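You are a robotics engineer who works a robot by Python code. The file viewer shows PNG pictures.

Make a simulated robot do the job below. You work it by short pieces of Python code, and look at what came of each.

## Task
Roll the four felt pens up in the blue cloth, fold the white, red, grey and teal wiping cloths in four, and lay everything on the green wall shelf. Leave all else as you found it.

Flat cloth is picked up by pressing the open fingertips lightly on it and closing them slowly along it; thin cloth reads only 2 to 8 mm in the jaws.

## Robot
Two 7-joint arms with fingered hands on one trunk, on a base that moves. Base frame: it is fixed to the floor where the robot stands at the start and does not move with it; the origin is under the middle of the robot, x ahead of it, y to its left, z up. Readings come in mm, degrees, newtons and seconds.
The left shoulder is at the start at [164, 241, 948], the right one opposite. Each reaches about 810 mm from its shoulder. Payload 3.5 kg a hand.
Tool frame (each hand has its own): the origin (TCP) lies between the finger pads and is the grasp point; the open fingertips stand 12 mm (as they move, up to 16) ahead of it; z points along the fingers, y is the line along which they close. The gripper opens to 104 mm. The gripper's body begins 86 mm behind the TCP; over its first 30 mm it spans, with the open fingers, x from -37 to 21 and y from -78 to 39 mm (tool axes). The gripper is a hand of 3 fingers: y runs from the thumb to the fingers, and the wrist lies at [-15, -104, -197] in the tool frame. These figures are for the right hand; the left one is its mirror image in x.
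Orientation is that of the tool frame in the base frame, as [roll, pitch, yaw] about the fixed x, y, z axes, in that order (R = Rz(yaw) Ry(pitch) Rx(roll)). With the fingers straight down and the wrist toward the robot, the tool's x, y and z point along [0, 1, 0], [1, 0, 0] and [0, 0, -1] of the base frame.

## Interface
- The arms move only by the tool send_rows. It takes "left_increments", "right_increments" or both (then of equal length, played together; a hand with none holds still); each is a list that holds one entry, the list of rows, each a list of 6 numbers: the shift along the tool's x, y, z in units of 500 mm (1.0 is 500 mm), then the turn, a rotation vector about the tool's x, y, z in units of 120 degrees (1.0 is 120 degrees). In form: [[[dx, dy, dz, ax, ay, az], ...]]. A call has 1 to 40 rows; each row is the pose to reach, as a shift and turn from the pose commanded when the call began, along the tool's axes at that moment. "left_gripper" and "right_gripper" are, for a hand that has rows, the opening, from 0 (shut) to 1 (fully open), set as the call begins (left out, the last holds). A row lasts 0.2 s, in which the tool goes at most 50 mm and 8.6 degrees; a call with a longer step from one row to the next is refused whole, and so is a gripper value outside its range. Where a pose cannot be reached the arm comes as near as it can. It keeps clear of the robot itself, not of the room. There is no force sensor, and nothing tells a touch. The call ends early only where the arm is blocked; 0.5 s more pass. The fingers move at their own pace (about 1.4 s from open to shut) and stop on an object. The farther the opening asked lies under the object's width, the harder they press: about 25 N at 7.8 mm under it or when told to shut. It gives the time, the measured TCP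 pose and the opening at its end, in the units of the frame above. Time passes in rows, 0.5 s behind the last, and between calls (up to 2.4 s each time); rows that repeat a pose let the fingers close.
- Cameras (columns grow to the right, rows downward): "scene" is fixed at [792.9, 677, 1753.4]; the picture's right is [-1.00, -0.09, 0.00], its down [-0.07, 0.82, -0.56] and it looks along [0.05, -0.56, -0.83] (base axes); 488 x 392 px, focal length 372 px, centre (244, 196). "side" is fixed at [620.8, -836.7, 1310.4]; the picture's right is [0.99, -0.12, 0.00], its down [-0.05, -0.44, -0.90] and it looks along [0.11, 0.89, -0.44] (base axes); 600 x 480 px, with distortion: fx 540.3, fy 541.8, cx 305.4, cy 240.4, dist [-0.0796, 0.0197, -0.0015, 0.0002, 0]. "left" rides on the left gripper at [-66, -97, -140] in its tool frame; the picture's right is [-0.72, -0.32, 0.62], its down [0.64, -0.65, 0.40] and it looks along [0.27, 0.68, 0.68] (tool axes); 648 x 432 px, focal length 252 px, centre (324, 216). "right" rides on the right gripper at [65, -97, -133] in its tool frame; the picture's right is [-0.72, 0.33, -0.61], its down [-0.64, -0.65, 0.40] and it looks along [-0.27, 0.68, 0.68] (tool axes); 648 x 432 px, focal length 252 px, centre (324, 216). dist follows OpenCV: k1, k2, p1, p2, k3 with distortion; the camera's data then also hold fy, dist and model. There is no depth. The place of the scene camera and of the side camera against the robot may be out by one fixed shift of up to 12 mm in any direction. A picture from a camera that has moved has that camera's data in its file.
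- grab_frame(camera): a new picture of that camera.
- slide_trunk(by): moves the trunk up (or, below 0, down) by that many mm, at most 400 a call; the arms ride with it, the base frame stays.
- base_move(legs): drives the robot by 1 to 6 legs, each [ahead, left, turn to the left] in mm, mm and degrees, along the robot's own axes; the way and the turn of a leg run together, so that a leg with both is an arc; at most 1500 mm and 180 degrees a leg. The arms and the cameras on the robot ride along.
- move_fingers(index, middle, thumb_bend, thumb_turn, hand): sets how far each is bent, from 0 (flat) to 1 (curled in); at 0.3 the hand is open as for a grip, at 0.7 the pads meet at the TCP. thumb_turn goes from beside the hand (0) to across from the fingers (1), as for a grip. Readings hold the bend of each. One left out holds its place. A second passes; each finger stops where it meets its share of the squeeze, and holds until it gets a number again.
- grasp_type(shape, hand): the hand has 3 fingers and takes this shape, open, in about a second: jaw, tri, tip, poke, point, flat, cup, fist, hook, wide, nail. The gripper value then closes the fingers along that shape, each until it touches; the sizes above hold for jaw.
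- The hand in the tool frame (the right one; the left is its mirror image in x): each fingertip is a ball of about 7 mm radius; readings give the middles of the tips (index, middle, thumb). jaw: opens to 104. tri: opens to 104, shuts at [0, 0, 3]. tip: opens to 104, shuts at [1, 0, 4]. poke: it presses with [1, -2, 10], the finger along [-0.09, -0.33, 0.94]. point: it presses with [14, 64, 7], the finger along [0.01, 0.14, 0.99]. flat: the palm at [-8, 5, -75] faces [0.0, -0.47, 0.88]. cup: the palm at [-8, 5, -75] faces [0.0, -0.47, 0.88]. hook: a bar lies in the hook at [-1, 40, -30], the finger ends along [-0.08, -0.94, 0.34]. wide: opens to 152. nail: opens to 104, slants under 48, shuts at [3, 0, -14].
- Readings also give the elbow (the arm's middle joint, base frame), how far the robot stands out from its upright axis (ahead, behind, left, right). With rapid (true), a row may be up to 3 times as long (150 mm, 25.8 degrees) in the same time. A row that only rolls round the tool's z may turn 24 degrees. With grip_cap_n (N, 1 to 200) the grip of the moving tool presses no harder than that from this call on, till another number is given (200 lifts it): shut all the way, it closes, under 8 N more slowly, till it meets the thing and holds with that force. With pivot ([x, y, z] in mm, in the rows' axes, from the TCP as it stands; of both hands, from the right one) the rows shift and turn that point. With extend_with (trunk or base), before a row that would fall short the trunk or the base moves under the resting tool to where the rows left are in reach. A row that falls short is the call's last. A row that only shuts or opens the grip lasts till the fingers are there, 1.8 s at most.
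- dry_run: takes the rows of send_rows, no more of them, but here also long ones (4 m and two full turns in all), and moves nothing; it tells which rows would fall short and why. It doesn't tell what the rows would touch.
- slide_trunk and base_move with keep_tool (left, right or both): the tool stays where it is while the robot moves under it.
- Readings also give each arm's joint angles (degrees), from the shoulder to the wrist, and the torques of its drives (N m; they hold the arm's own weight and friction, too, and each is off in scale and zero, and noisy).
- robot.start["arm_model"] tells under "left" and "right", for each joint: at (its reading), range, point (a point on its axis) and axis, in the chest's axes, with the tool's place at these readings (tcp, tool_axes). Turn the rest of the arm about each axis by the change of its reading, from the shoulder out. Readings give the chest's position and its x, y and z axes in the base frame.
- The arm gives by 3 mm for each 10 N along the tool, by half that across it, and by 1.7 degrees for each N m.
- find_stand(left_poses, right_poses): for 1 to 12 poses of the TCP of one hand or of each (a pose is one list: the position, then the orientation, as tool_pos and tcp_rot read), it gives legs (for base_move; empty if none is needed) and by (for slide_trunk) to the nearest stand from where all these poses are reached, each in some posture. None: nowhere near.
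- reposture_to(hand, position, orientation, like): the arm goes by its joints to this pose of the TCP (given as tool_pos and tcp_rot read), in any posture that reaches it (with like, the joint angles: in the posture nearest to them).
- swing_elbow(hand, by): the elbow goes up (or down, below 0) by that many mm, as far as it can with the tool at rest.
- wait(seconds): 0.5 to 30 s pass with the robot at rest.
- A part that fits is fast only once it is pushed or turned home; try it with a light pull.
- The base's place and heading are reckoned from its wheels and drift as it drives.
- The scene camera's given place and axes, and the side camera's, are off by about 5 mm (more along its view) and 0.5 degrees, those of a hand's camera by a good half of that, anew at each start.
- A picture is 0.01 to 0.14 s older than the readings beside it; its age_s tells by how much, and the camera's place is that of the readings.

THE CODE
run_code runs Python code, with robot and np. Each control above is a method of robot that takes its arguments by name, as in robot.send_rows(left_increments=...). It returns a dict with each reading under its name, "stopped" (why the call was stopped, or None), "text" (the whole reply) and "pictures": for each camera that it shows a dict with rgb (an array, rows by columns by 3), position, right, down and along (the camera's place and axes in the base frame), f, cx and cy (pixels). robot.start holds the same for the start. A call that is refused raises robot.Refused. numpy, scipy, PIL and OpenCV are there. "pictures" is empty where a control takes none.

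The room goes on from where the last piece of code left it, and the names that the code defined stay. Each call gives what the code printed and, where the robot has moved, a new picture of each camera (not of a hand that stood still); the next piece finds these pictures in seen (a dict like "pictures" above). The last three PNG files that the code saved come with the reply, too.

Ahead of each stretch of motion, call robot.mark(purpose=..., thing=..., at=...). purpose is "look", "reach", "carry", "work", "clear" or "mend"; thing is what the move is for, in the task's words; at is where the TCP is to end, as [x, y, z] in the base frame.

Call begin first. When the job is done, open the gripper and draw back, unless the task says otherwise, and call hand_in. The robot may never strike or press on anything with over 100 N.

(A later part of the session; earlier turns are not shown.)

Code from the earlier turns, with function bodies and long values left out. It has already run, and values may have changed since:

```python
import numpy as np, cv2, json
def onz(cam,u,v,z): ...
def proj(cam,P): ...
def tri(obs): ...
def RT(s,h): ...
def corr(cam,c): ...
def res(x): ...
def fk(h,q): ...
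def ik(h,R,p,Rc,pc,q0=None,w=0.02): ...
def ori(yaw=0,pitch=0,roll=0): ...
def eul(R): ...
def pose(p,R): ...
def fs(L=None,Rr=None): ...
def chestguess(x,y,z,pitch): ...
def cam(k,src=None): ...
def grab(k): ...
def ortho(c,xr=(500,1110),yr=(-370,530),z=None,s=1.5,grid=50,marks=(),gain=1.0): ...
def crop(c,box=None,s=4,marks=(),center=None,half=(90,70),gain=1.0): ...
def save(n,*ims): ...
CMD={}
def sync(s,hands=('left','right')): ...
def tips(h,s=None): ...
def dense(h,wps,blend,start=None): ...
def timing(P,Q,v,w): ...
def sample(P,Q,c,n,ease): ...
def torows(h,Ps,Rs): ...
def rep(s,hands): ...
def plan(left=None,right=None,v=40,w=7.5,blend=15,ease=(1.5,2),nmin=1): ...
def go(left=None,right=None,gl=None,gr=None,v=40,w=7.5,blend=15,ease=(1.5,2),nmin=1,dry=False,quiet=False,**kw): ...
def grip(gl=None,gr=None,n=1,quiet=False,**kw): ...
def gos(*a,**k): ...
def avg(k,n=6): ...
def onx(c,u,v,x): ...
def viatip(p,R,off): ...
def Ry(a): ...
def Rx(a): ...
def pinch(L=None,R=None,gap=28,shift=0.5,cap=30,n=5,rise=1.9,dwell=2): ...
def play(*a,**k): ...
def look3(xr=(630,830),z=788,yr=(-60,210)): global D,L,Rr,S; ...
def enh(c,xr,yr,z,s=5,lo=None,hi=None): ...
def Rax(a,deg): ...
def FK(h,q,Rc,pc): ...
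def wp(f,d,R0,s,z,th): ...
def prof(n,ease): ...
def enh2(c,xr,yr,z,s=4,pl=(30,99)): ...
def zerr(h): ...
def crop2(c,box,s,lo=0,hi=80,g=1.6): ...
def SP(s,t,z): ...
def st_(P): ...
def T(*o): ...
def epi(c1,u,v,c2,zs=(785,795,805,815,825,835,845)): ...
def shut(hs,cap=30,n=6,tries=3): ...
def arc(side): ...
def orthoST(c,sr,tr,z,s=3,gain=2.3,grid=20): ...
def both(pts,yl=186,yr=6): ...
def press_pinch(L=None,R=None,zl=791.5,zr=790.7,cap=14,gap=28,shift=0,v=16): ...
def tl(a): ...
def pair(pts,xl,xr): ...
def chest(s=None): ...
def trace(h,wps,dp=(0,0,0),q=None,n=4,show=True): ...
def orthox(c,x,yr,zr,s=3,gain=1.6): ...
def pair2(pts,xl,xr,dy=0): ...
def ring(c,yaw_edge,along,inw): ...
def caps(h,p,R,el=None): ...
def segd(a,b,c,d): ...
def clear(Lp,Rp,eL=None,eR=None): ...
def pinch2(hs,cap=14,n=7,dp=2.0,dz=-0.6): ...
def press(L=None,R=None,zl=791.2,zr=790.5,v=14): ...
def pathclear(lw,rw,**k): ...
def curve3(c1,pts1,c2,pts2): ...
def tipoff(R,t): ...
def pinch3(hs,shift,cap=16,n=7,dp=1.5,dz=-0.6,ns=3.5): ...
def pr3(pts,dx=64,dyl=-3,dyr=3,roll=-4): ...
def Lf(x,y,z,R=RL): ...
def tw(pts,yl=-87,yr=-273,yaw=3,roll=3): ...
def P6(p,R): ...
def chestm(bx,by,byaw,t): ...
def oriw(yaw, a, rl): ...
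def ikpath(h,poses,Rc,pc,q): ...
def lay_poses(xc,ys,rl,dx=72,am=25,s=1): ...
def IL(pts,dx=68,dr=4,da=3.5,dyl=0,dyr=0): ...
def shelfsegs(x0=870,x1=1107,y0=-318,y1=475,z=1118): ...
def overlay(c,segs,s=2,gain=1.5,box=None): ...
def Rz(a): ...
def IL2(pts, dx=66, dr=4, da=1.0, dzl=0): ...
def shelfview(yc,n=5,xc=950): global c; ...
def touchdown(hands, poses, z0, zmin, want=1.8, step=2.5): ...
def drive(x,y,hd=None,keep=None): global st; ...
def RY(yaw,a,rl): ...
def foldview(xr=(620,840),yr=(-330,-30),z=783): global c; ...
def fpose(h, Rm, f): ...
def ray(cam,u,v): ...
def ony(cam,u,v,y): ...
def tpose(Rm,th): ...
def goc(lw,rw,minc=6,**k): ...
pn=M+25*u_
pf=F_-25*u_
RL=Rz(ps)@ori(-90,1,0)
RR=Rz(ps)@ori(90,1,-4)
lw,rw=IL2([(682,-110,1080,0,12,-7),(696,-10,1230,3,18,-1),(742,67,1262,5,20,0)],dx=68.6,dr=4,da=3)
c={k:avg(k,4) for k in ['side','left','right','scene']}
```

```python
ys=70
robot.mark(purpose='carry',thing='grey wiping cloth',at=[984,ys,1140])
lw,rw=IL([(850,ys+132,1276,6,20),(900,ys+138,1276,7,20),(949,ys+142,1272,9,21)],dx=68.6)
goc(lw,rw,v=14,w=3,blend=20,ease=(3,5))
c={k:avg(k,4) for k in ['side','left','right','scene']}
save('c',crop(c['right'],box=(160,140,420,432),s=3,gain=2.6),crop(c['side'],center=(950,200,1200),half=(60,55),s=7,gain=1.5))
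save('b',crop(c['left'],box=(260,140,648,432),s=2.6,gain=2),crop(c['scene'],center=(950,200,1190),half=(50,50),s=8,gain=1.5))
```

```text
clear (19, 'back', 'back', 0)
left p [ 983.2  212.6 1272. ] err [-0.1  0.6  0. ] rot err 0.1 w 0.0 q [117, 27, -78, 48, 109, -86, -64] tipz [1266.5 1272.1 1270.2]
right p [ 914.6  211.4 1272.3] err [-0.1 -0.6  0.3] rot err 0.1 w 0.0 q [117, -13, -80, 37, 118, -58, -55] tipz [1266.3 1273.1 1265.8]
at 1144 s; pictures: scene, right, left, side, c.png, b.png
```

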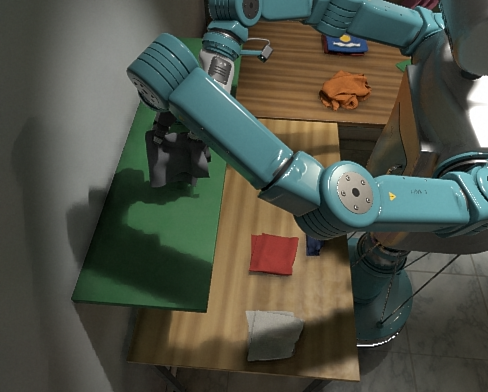

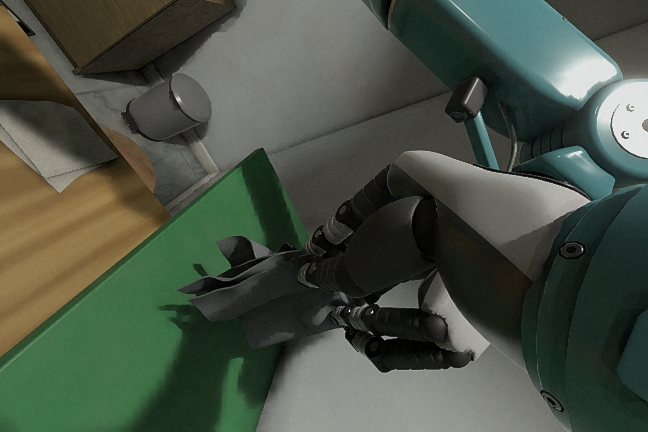

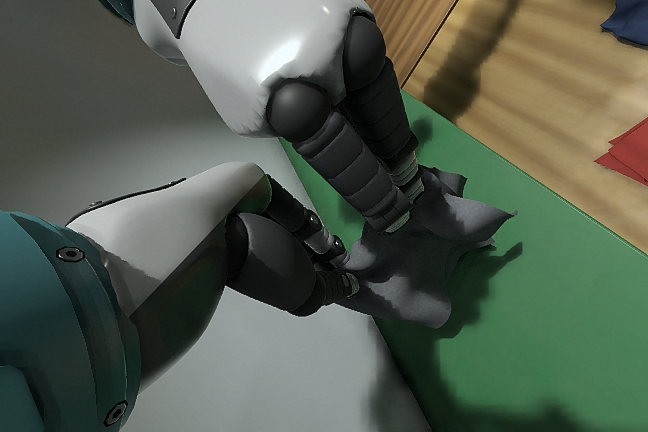

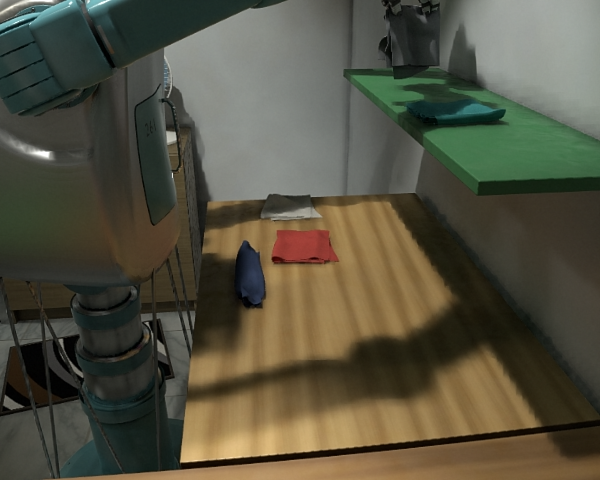

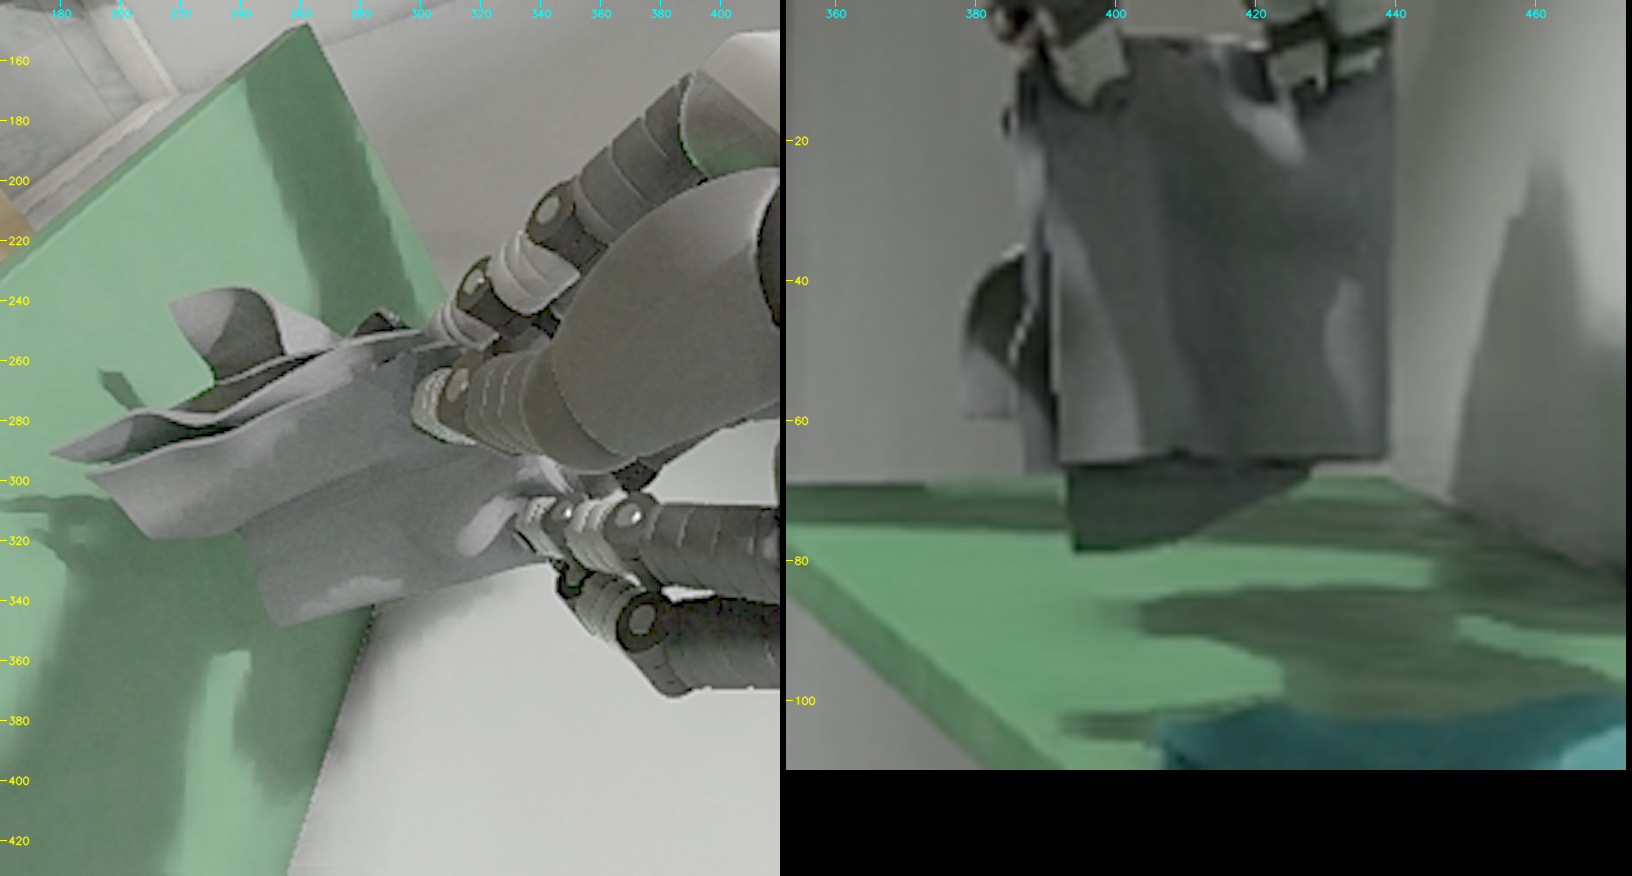

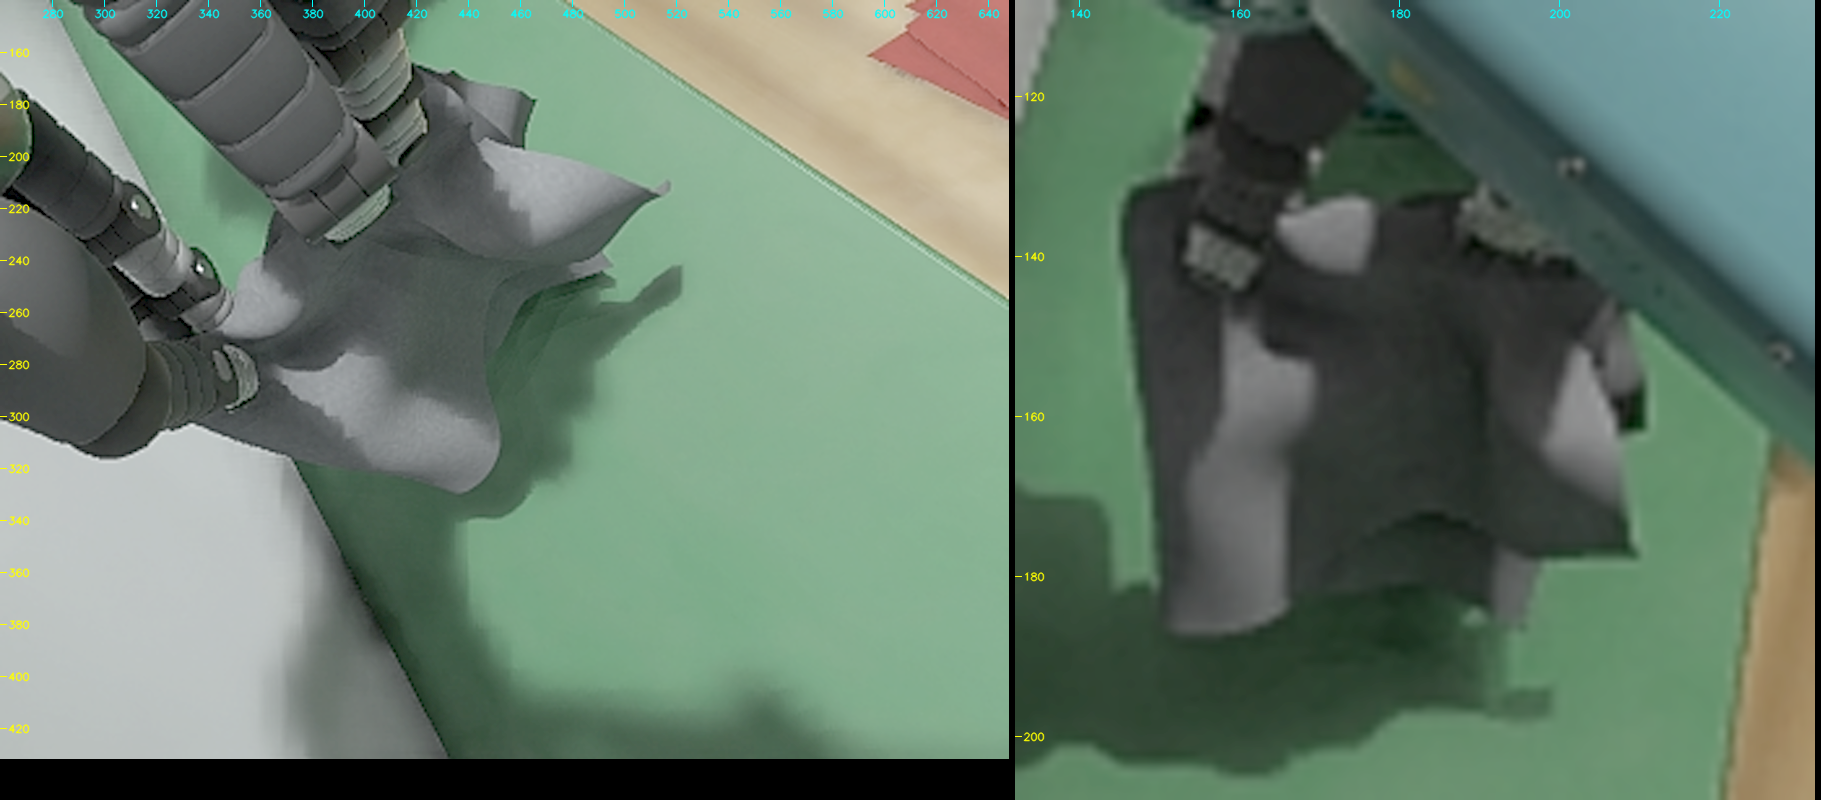

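```python
lw,rw=IL([(950,ys+128,1251,11,21),(950,ys+105,1221,13,21),(950,ys+76,1191,17,20)],dx=68.6)
goc(lw,rw,v=10,w=3,blend=15,ease=(3,2))
c={k:avg(k,4) for k in ['side','left','right','scene']}
save('c',crop(c['right'],box=(160,140,420,432),s=3,gain=2.6),crop(c['side'],center=(950,180,1170),half=(60,55),s=7,gain=1.5))
save('b',crop(c['left'],box=(260,140,648,432),s=2.6,gain=2),crop(c['scene'],center=(950,180,1150),half=(50,50),s=8,gain=1.5))
```

```text
clear (16, 'cam', 'back', 11)
left p [ 984.4  146.2 1190.8] err [ 0.1  0.2 -0.2] rot err 0.1 w 0.0 q [112, 22, -85, 58, 102, -77, -52] tipz [1185.2 1190.7 1190.8]
right p [ 915.5  146.3 1191.1] err [-0.2  0.3  0.1] rot err 0.1 w 0.0 q [103, 8, -80, 66, 117, -46, -56] tipz [1185.7 1192.3 1182.9]
at 1148 s; pictures: scene, right, left, side, c.png, b.png
```

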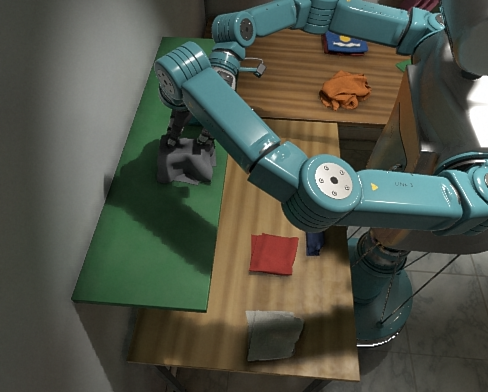

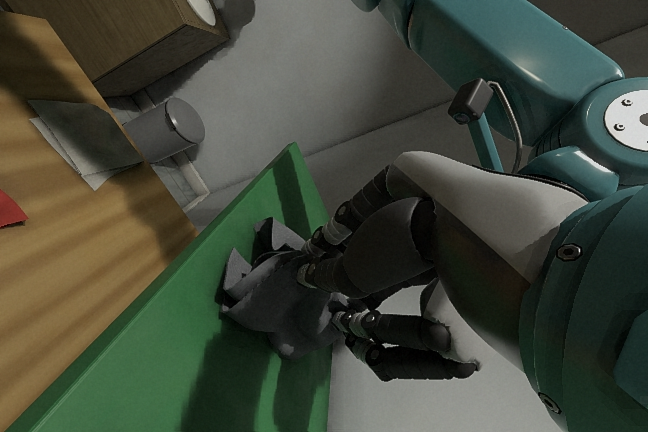

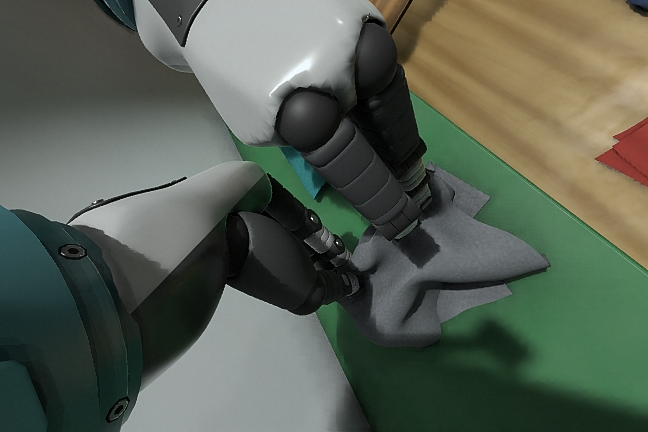

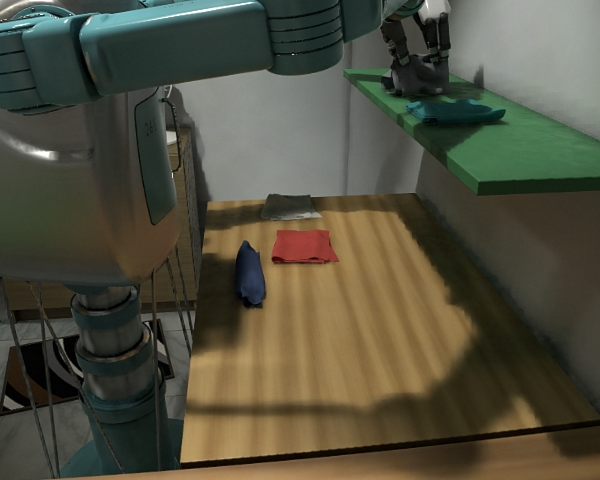

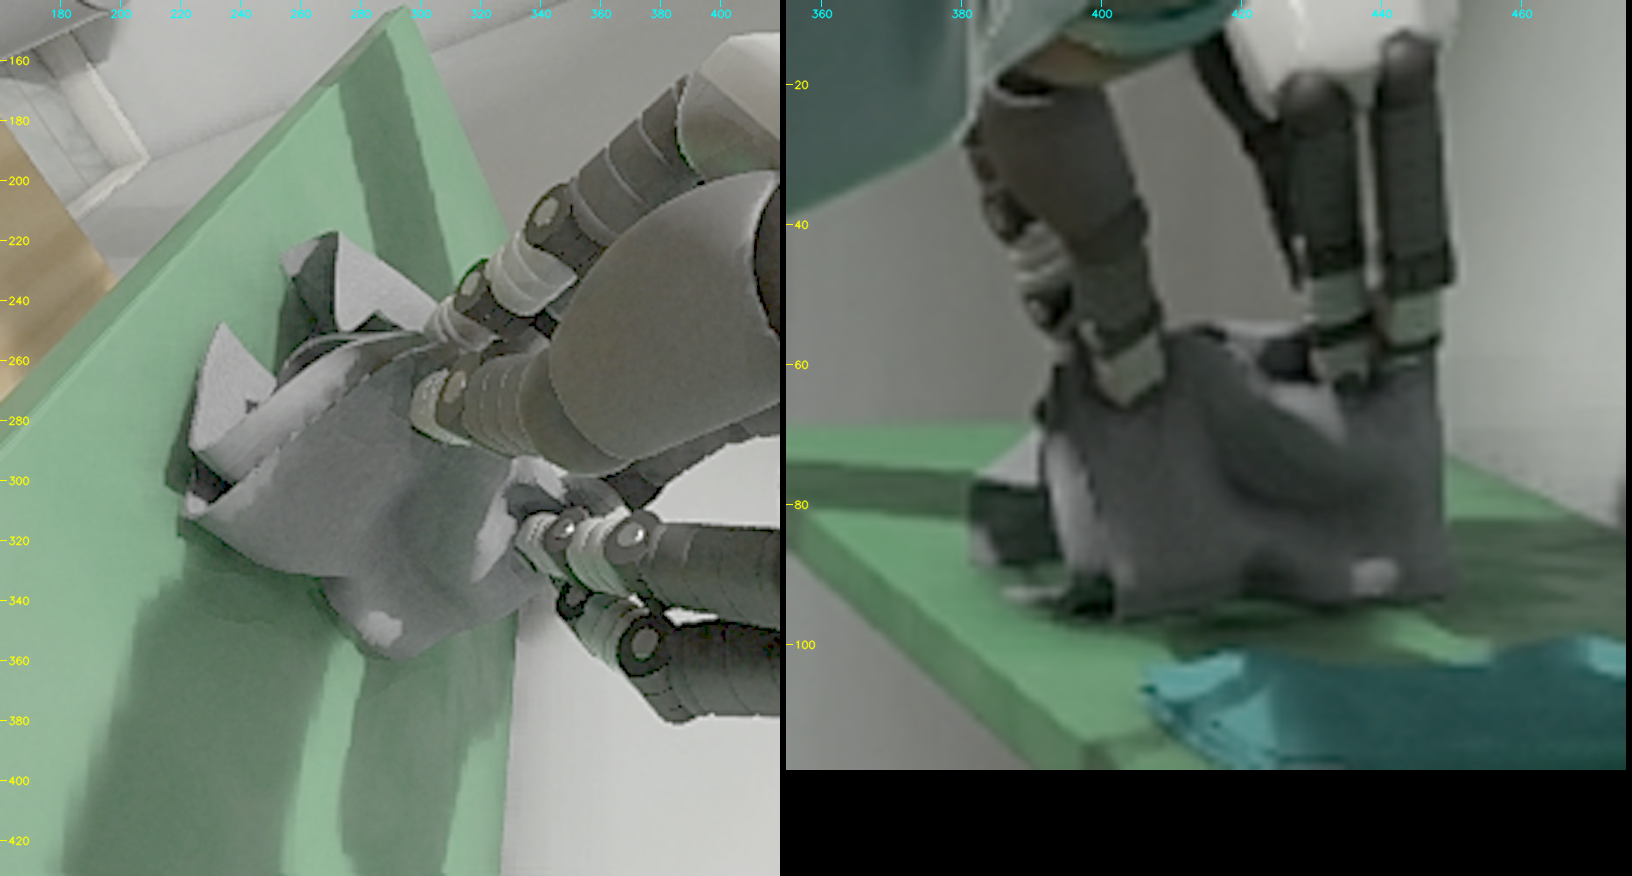

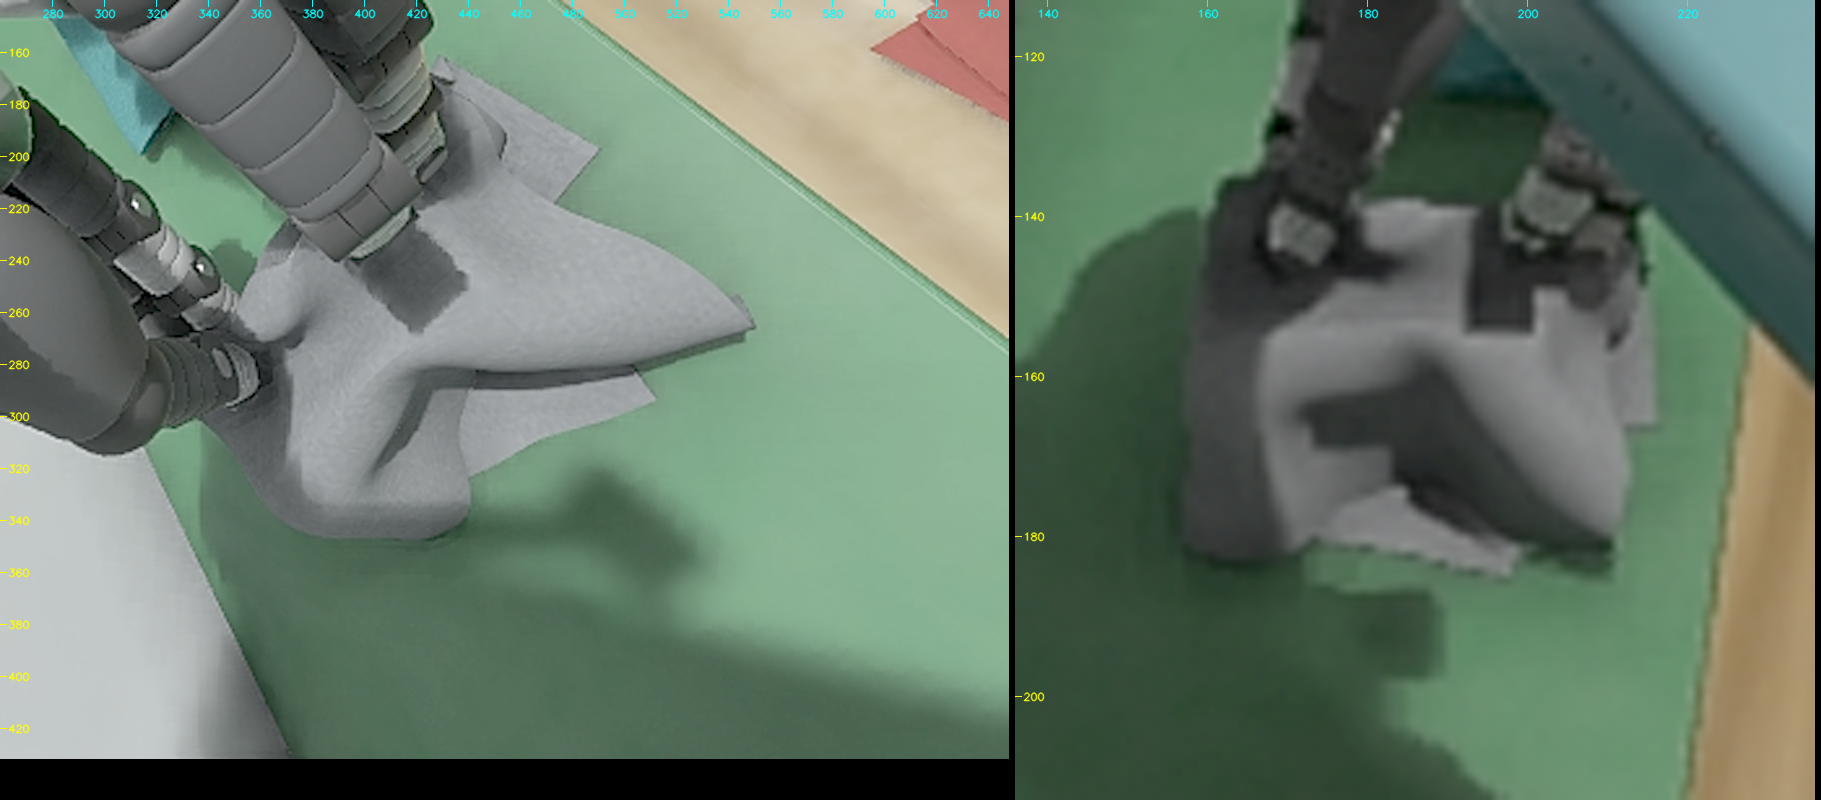

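```python
lw,rw=IL([(950,ys+42,1172,21,20),(950,ys+15,1152,27,20),(950,ys+2,1141,31,20)],dx=68.6)
goc(lw,rw,v=9,w=3,blend=12,ease=(1.5,3))
print([round(zerr(h),1) for h in ('left','right')],tips('left'),tips('right'))
shelfview(130)
```

```text
clear (11, 'cam', 'back', 11)
left p [ 983.8   72.1 1141.3] err [-0.5  0.1  0.3] rot err 0.2 w 0.0 q [111, 3, -94, 46, 95, -78, -44] tipz [1135.7 1141.4 1144.5]
right p [ 915.4   72.  1141.6] err [-0.3  0.   0.6] rot err 0.1 w 0.0 q [85, 22, -69, 73, 127, -48, -79] tipz [1137.1 1144.1 1131. ]
[np.float64(0.3), np.float64(0.6)] [[ 978.2   72.1 1135.7]
 [ 994.4   73.3 1141.4]
 [ 982.1   85.6 1144.5]] [[ 909.7   76.5 1137.1]
 [ 925.    77.7 1144.1]
 [ 919.7   62.6 1131. ]]
at 1151 s; pictures: scene, right, left, side, a.png, b.png, c.png
```

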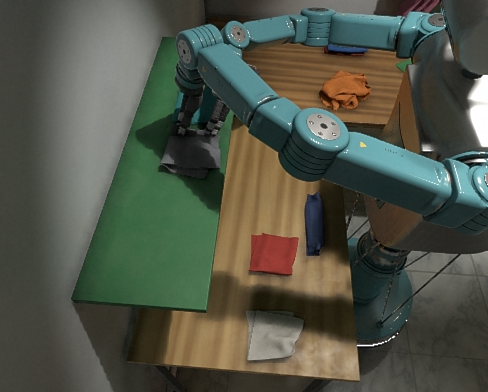

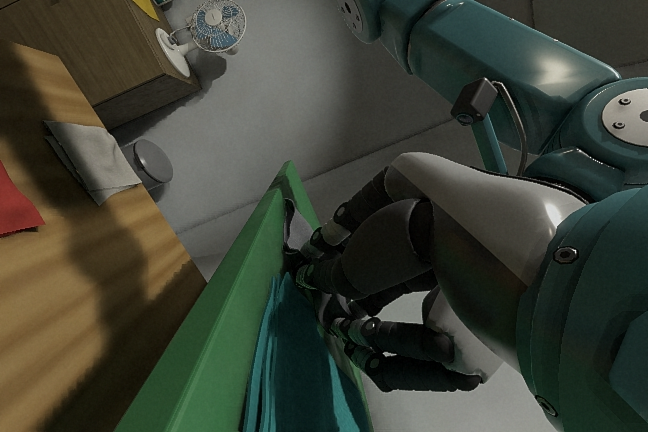

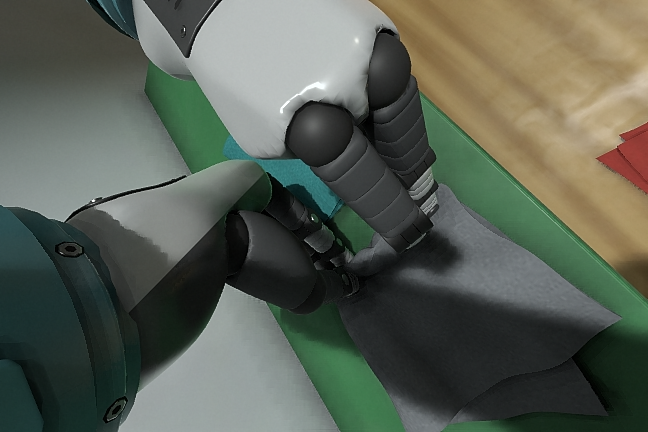

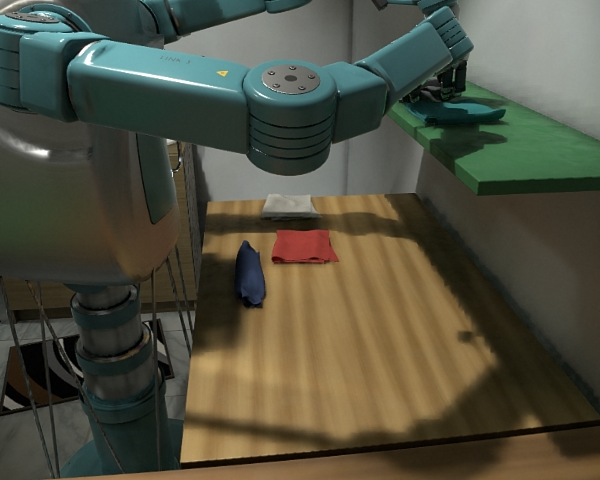

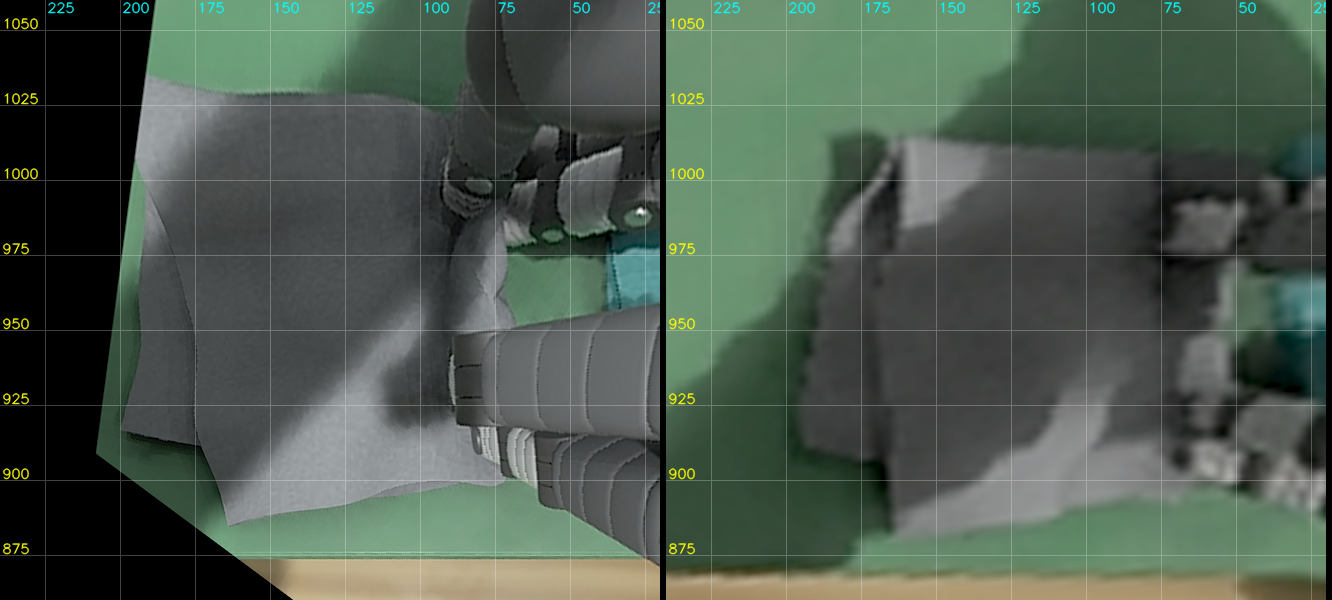

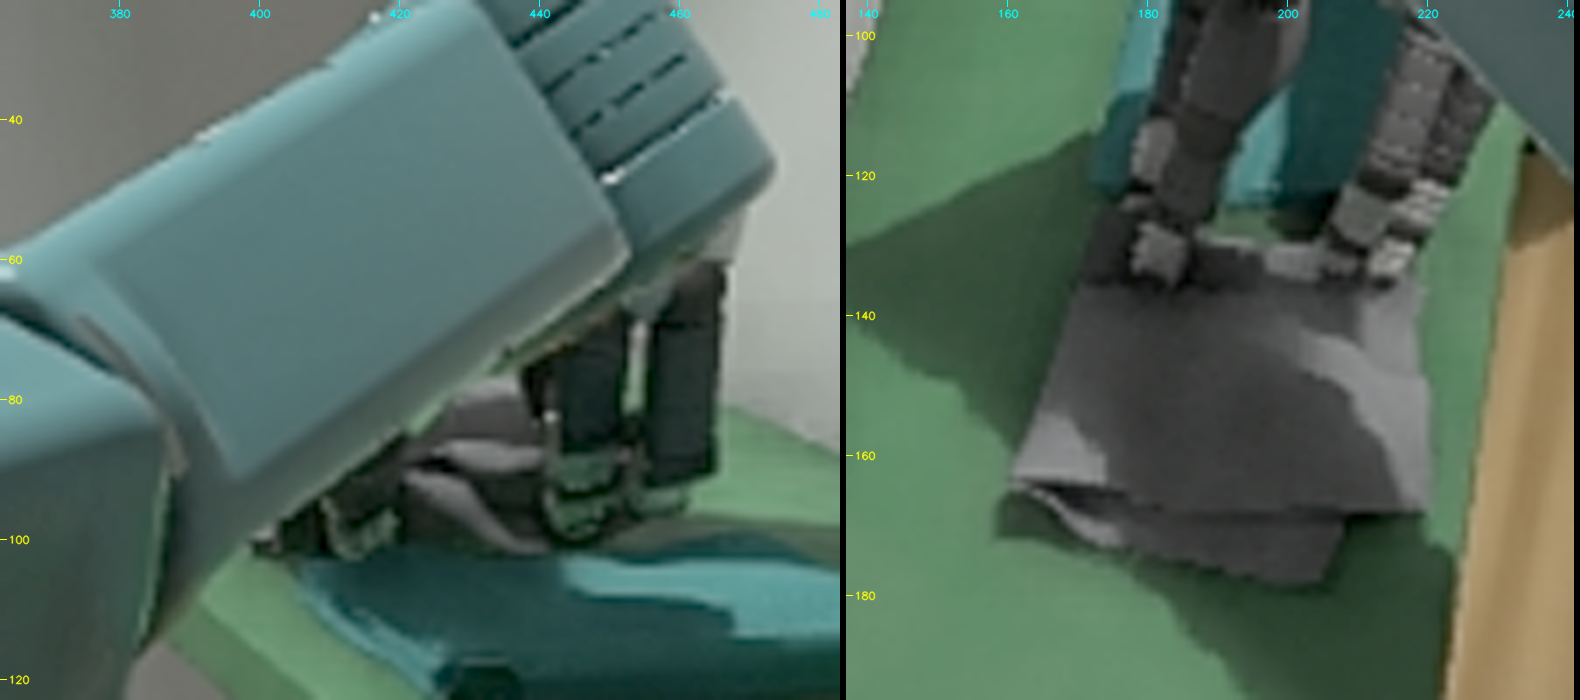

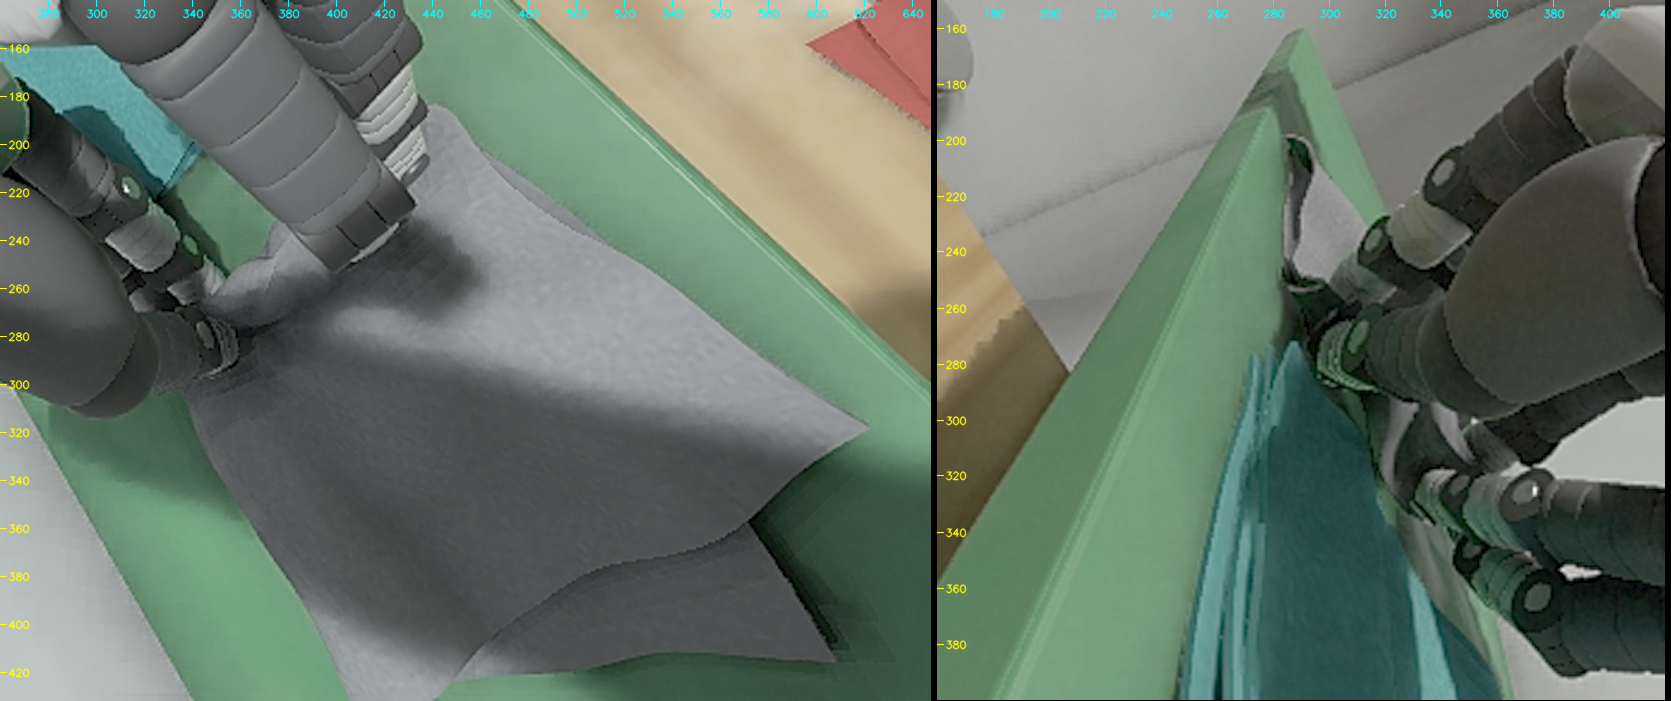

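```python
robot.mark(purpose='clear',thing='grey wiping cloth',at=[984,58,1185])
lw,rw=IL([(950,ys-7,1149,31,20)],dx=68.6)
goc(lw,rw,gl=28,gr=28,v=3,nmin=4,ease=(1,1),quiet=True)
lw,rw=IL([(950,ys-12,1170,28,20),(945,ys-5,1200,20,20)],dx=70)
goc(lw,rw,v=10,blend=10,w=4)
shelfview(125)
```

```text
clear (11, 'cam', 'back', 0)
clear (12, 'cam', 'back', 0)
left p [ 979.5   65.4 1199.9] err [-0.5  0.4 -0.1] rot err 0.4 w 27.2 q [115, 7, -88, 47, 102, -77, -48] tipz [1188.4 1194.8 1202.5]
right p [ 909.3   65.1 1200.3] err [-0.7  0.1  0.3] rot err 0.3 w 29.7 q [100, 22, -77, 76, 122, -49, -61] tipz [1203.5 1209.1 1189.7]
at 1154 s; pictures: scene, right, left, side, a.png, b.png, c.png
```

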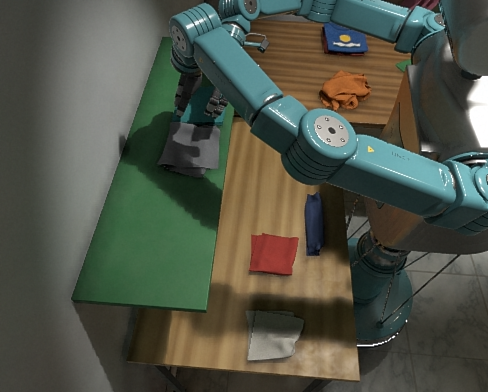

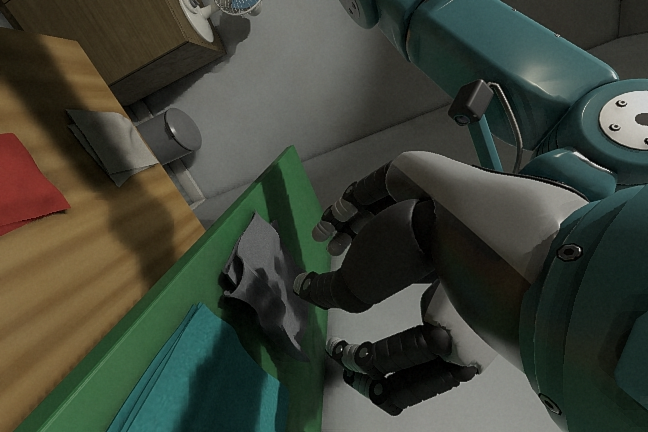

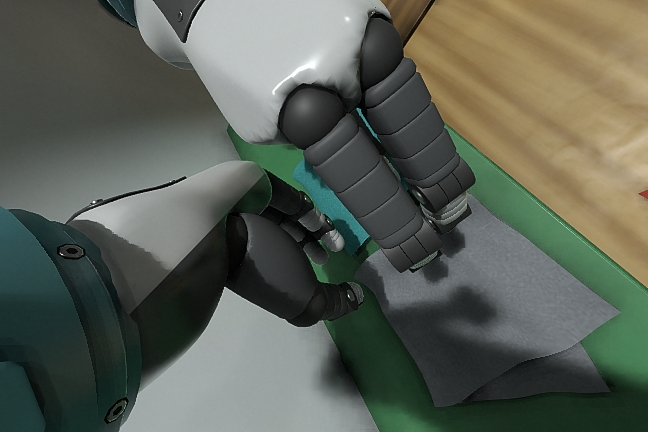

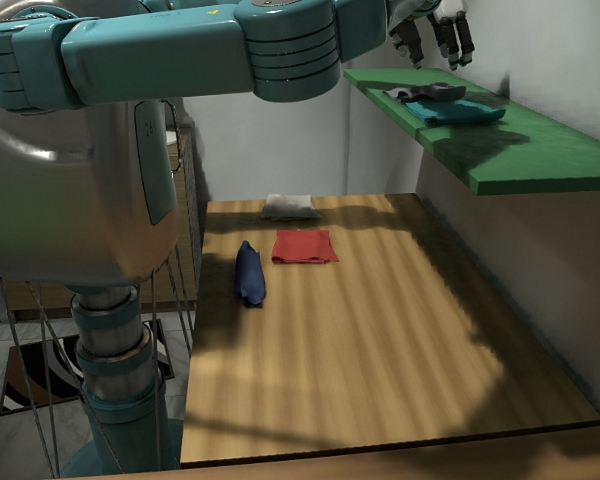

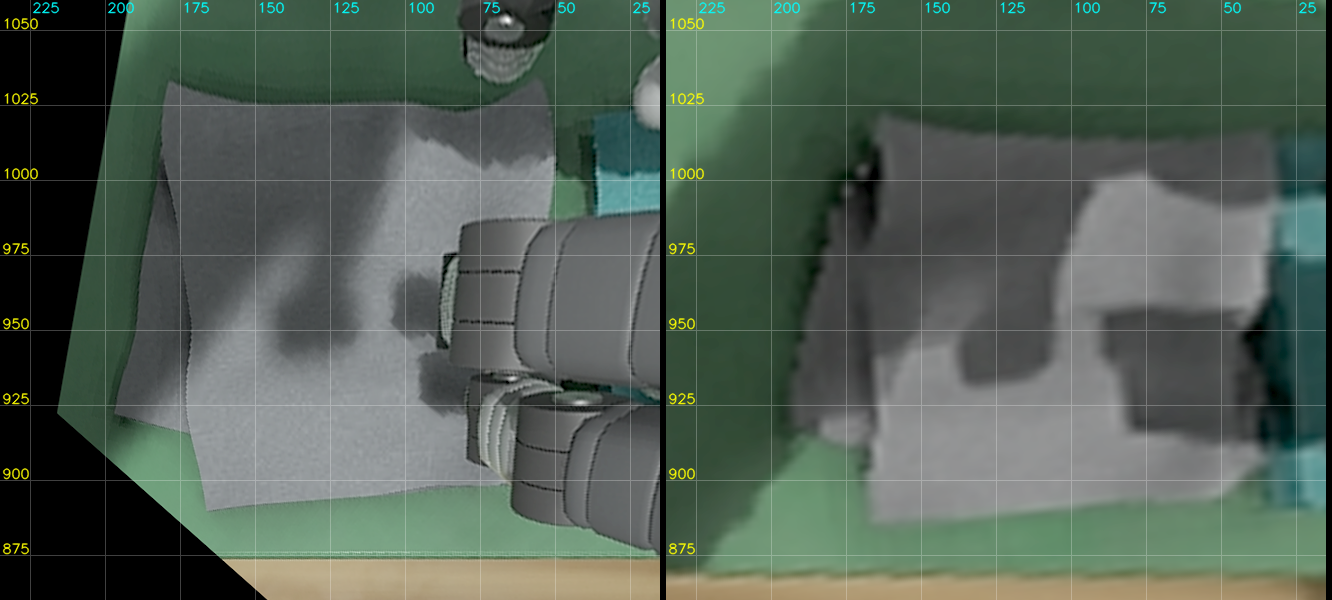

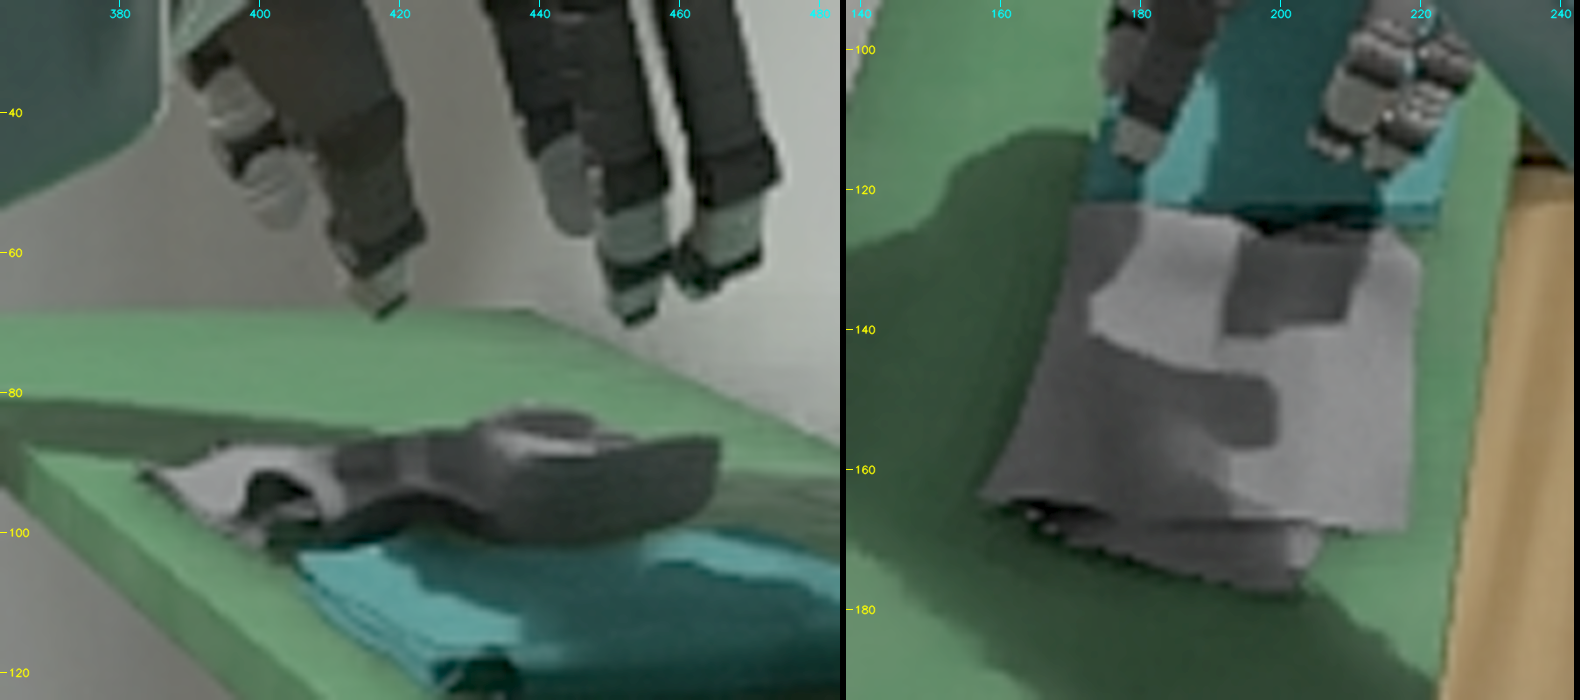

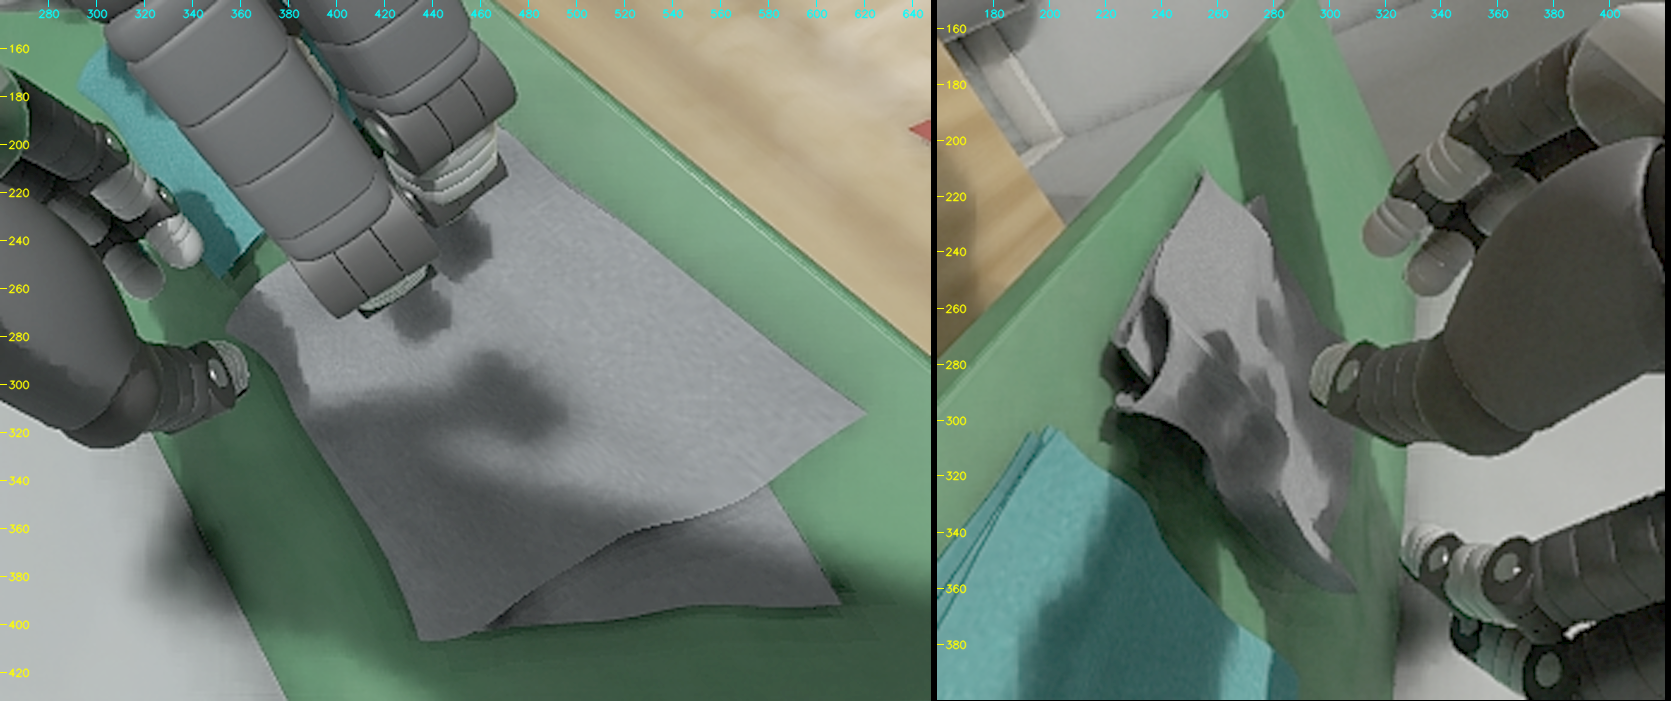

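```python
robot.mark(purpose='work',thing='grey wiping cloth',at=[934,198,1150])
RLs=oriw(-90,8,20);RRs=oriw(90,5,20)
ftL=np.array([[-6,14,3.6],[11,14,3.8],[0,-15,3]]);ftR=np.array([[6,16,3.6],[-11,16,3.8],[0,-17,3]])
def ipose(Rm,ft,f,k=0): return (tuple(np.array(f,float)-Rm@ft[k]),Rm)
lw=[((985,150,1205),oriw(-90,12,20)),((965,205,1190),RLs),ipose(RLs,ftL,(931,187,1160))]
rw=[((912,62,1205),oriw(90,15,22)),((945,62,1200),RRs),ipose(RRs,ftR,(996,103,1175))]
print((ftL@RLs.T+lw[-1][0]).round(1),(ftR@RRs.T+rw[-1][0]).round(1))
goc(lw,rw,gl=15,gr=19,v=14,w=4,blend=15)
shelfview(125)
```

```text
[[ 931.   187.  1160. ]
 [ 947.   187.  1165.6]
 [ 935.1  215.6 1166.4]] [[ 996.   103.  1175. ]
 [1012.   103.  1180.6]
 [1002.4   70.1 1174.9]]
clear (-36, 'back', 'back', 8)
Traceback (most recent call last):
  File "code463", line 8, in <module>
    goc(lw,rw,gl=15,gr=19,v=14,w=4,blend=15)
    ~~~^^^^^^^^^^^^^^^^^^^^^^^^^^^^^^^^^^^^^
  File "code437", line 4, in goc
    if cl[0]<minc: raise RuntimeError('hands too near')
                   ^^^^^^^^^^^^^^^^^^^^^^^^^^^^^^^^^^^^
RuntimeError: hands too near
at 1154 s; pictures: none, as the robot has not moved
```

```python
RLs=oriw(-90,5,22);RRs=oriw(90,8,16)
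Lf=ipose(RLs,ftL,(931,187,1130));Rf=ipose(RRs,ftR,(996,98,1132))
print((ftL@RLs.T+Lf[0]).round(1),(ftR@RRs.T+Rf[0]).round(1))
print(clear((np.array(Lf[0]),Lf[1]),(np.array(Rf[0]),Rf[1])))
Le=ipose(RLs,ftL,(914,173,1130));print(clear((np.array(Le[0]),Le[1]),(np.array(Rf[0]),Rf[1])))
lw=[((985,170,1205),oriw(-90,8,20)),((975,235,1195),RLs),((940,235,1185),RLs),ipose(RLs,ftL,(931,187,1160))]
rw=[((912,55,1205),oriw(90,15,22)),((925,50,1205),oriw(90,12,20)),((990,55,1195),RRs),ipose(RRs,ftR,(996,98,1175))]
print(pathclear(lw,rw,v=14)); print(go(lw,rw,v=14,dry=True))
```

```text
[[ 931.   187.  1130. ]
 [ 946.8  187.  1136.2]
 [ 935.4  215.8 1135.1]] [[ 996.    98.  1132. ]
 [1012.4   98.  1136.5]
 [1002.9   65.2 1129.8]]
(31, 'back', 'back')
(40, 'back', 'back')
(-11, 'back', 'f2', 6)
dry 19 right hand would fall short: row 14, 15, 16, 17, 18, 19 (row 14: the arm is stretched; short by 8.0 mm and 0.0 degrees; no clear posture reaches the last pose from here; it does with the base 100.0 mm ahead and 0.0 to the left; it does with the tool turned by [21.0, -21.0, 3.0] degrees about the base axes; with extend_with the robot looks for a place from which the rows are in reach)
left fingertips at the last pose, as now bent (base frame): [[931.0, 180.0, 1159.0], [947.0, 180.0, 1165.0], [935.0, 223.0, 1166.0]]
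right fingertips at the last pose, as now bent (base frame): [[996.0, 104.0, 1175.0], [1012.0, 103.0, 1180.0], [1003.0, 60.0, 1172.0]]
False
at 1154 s; pictures: scene, side
```

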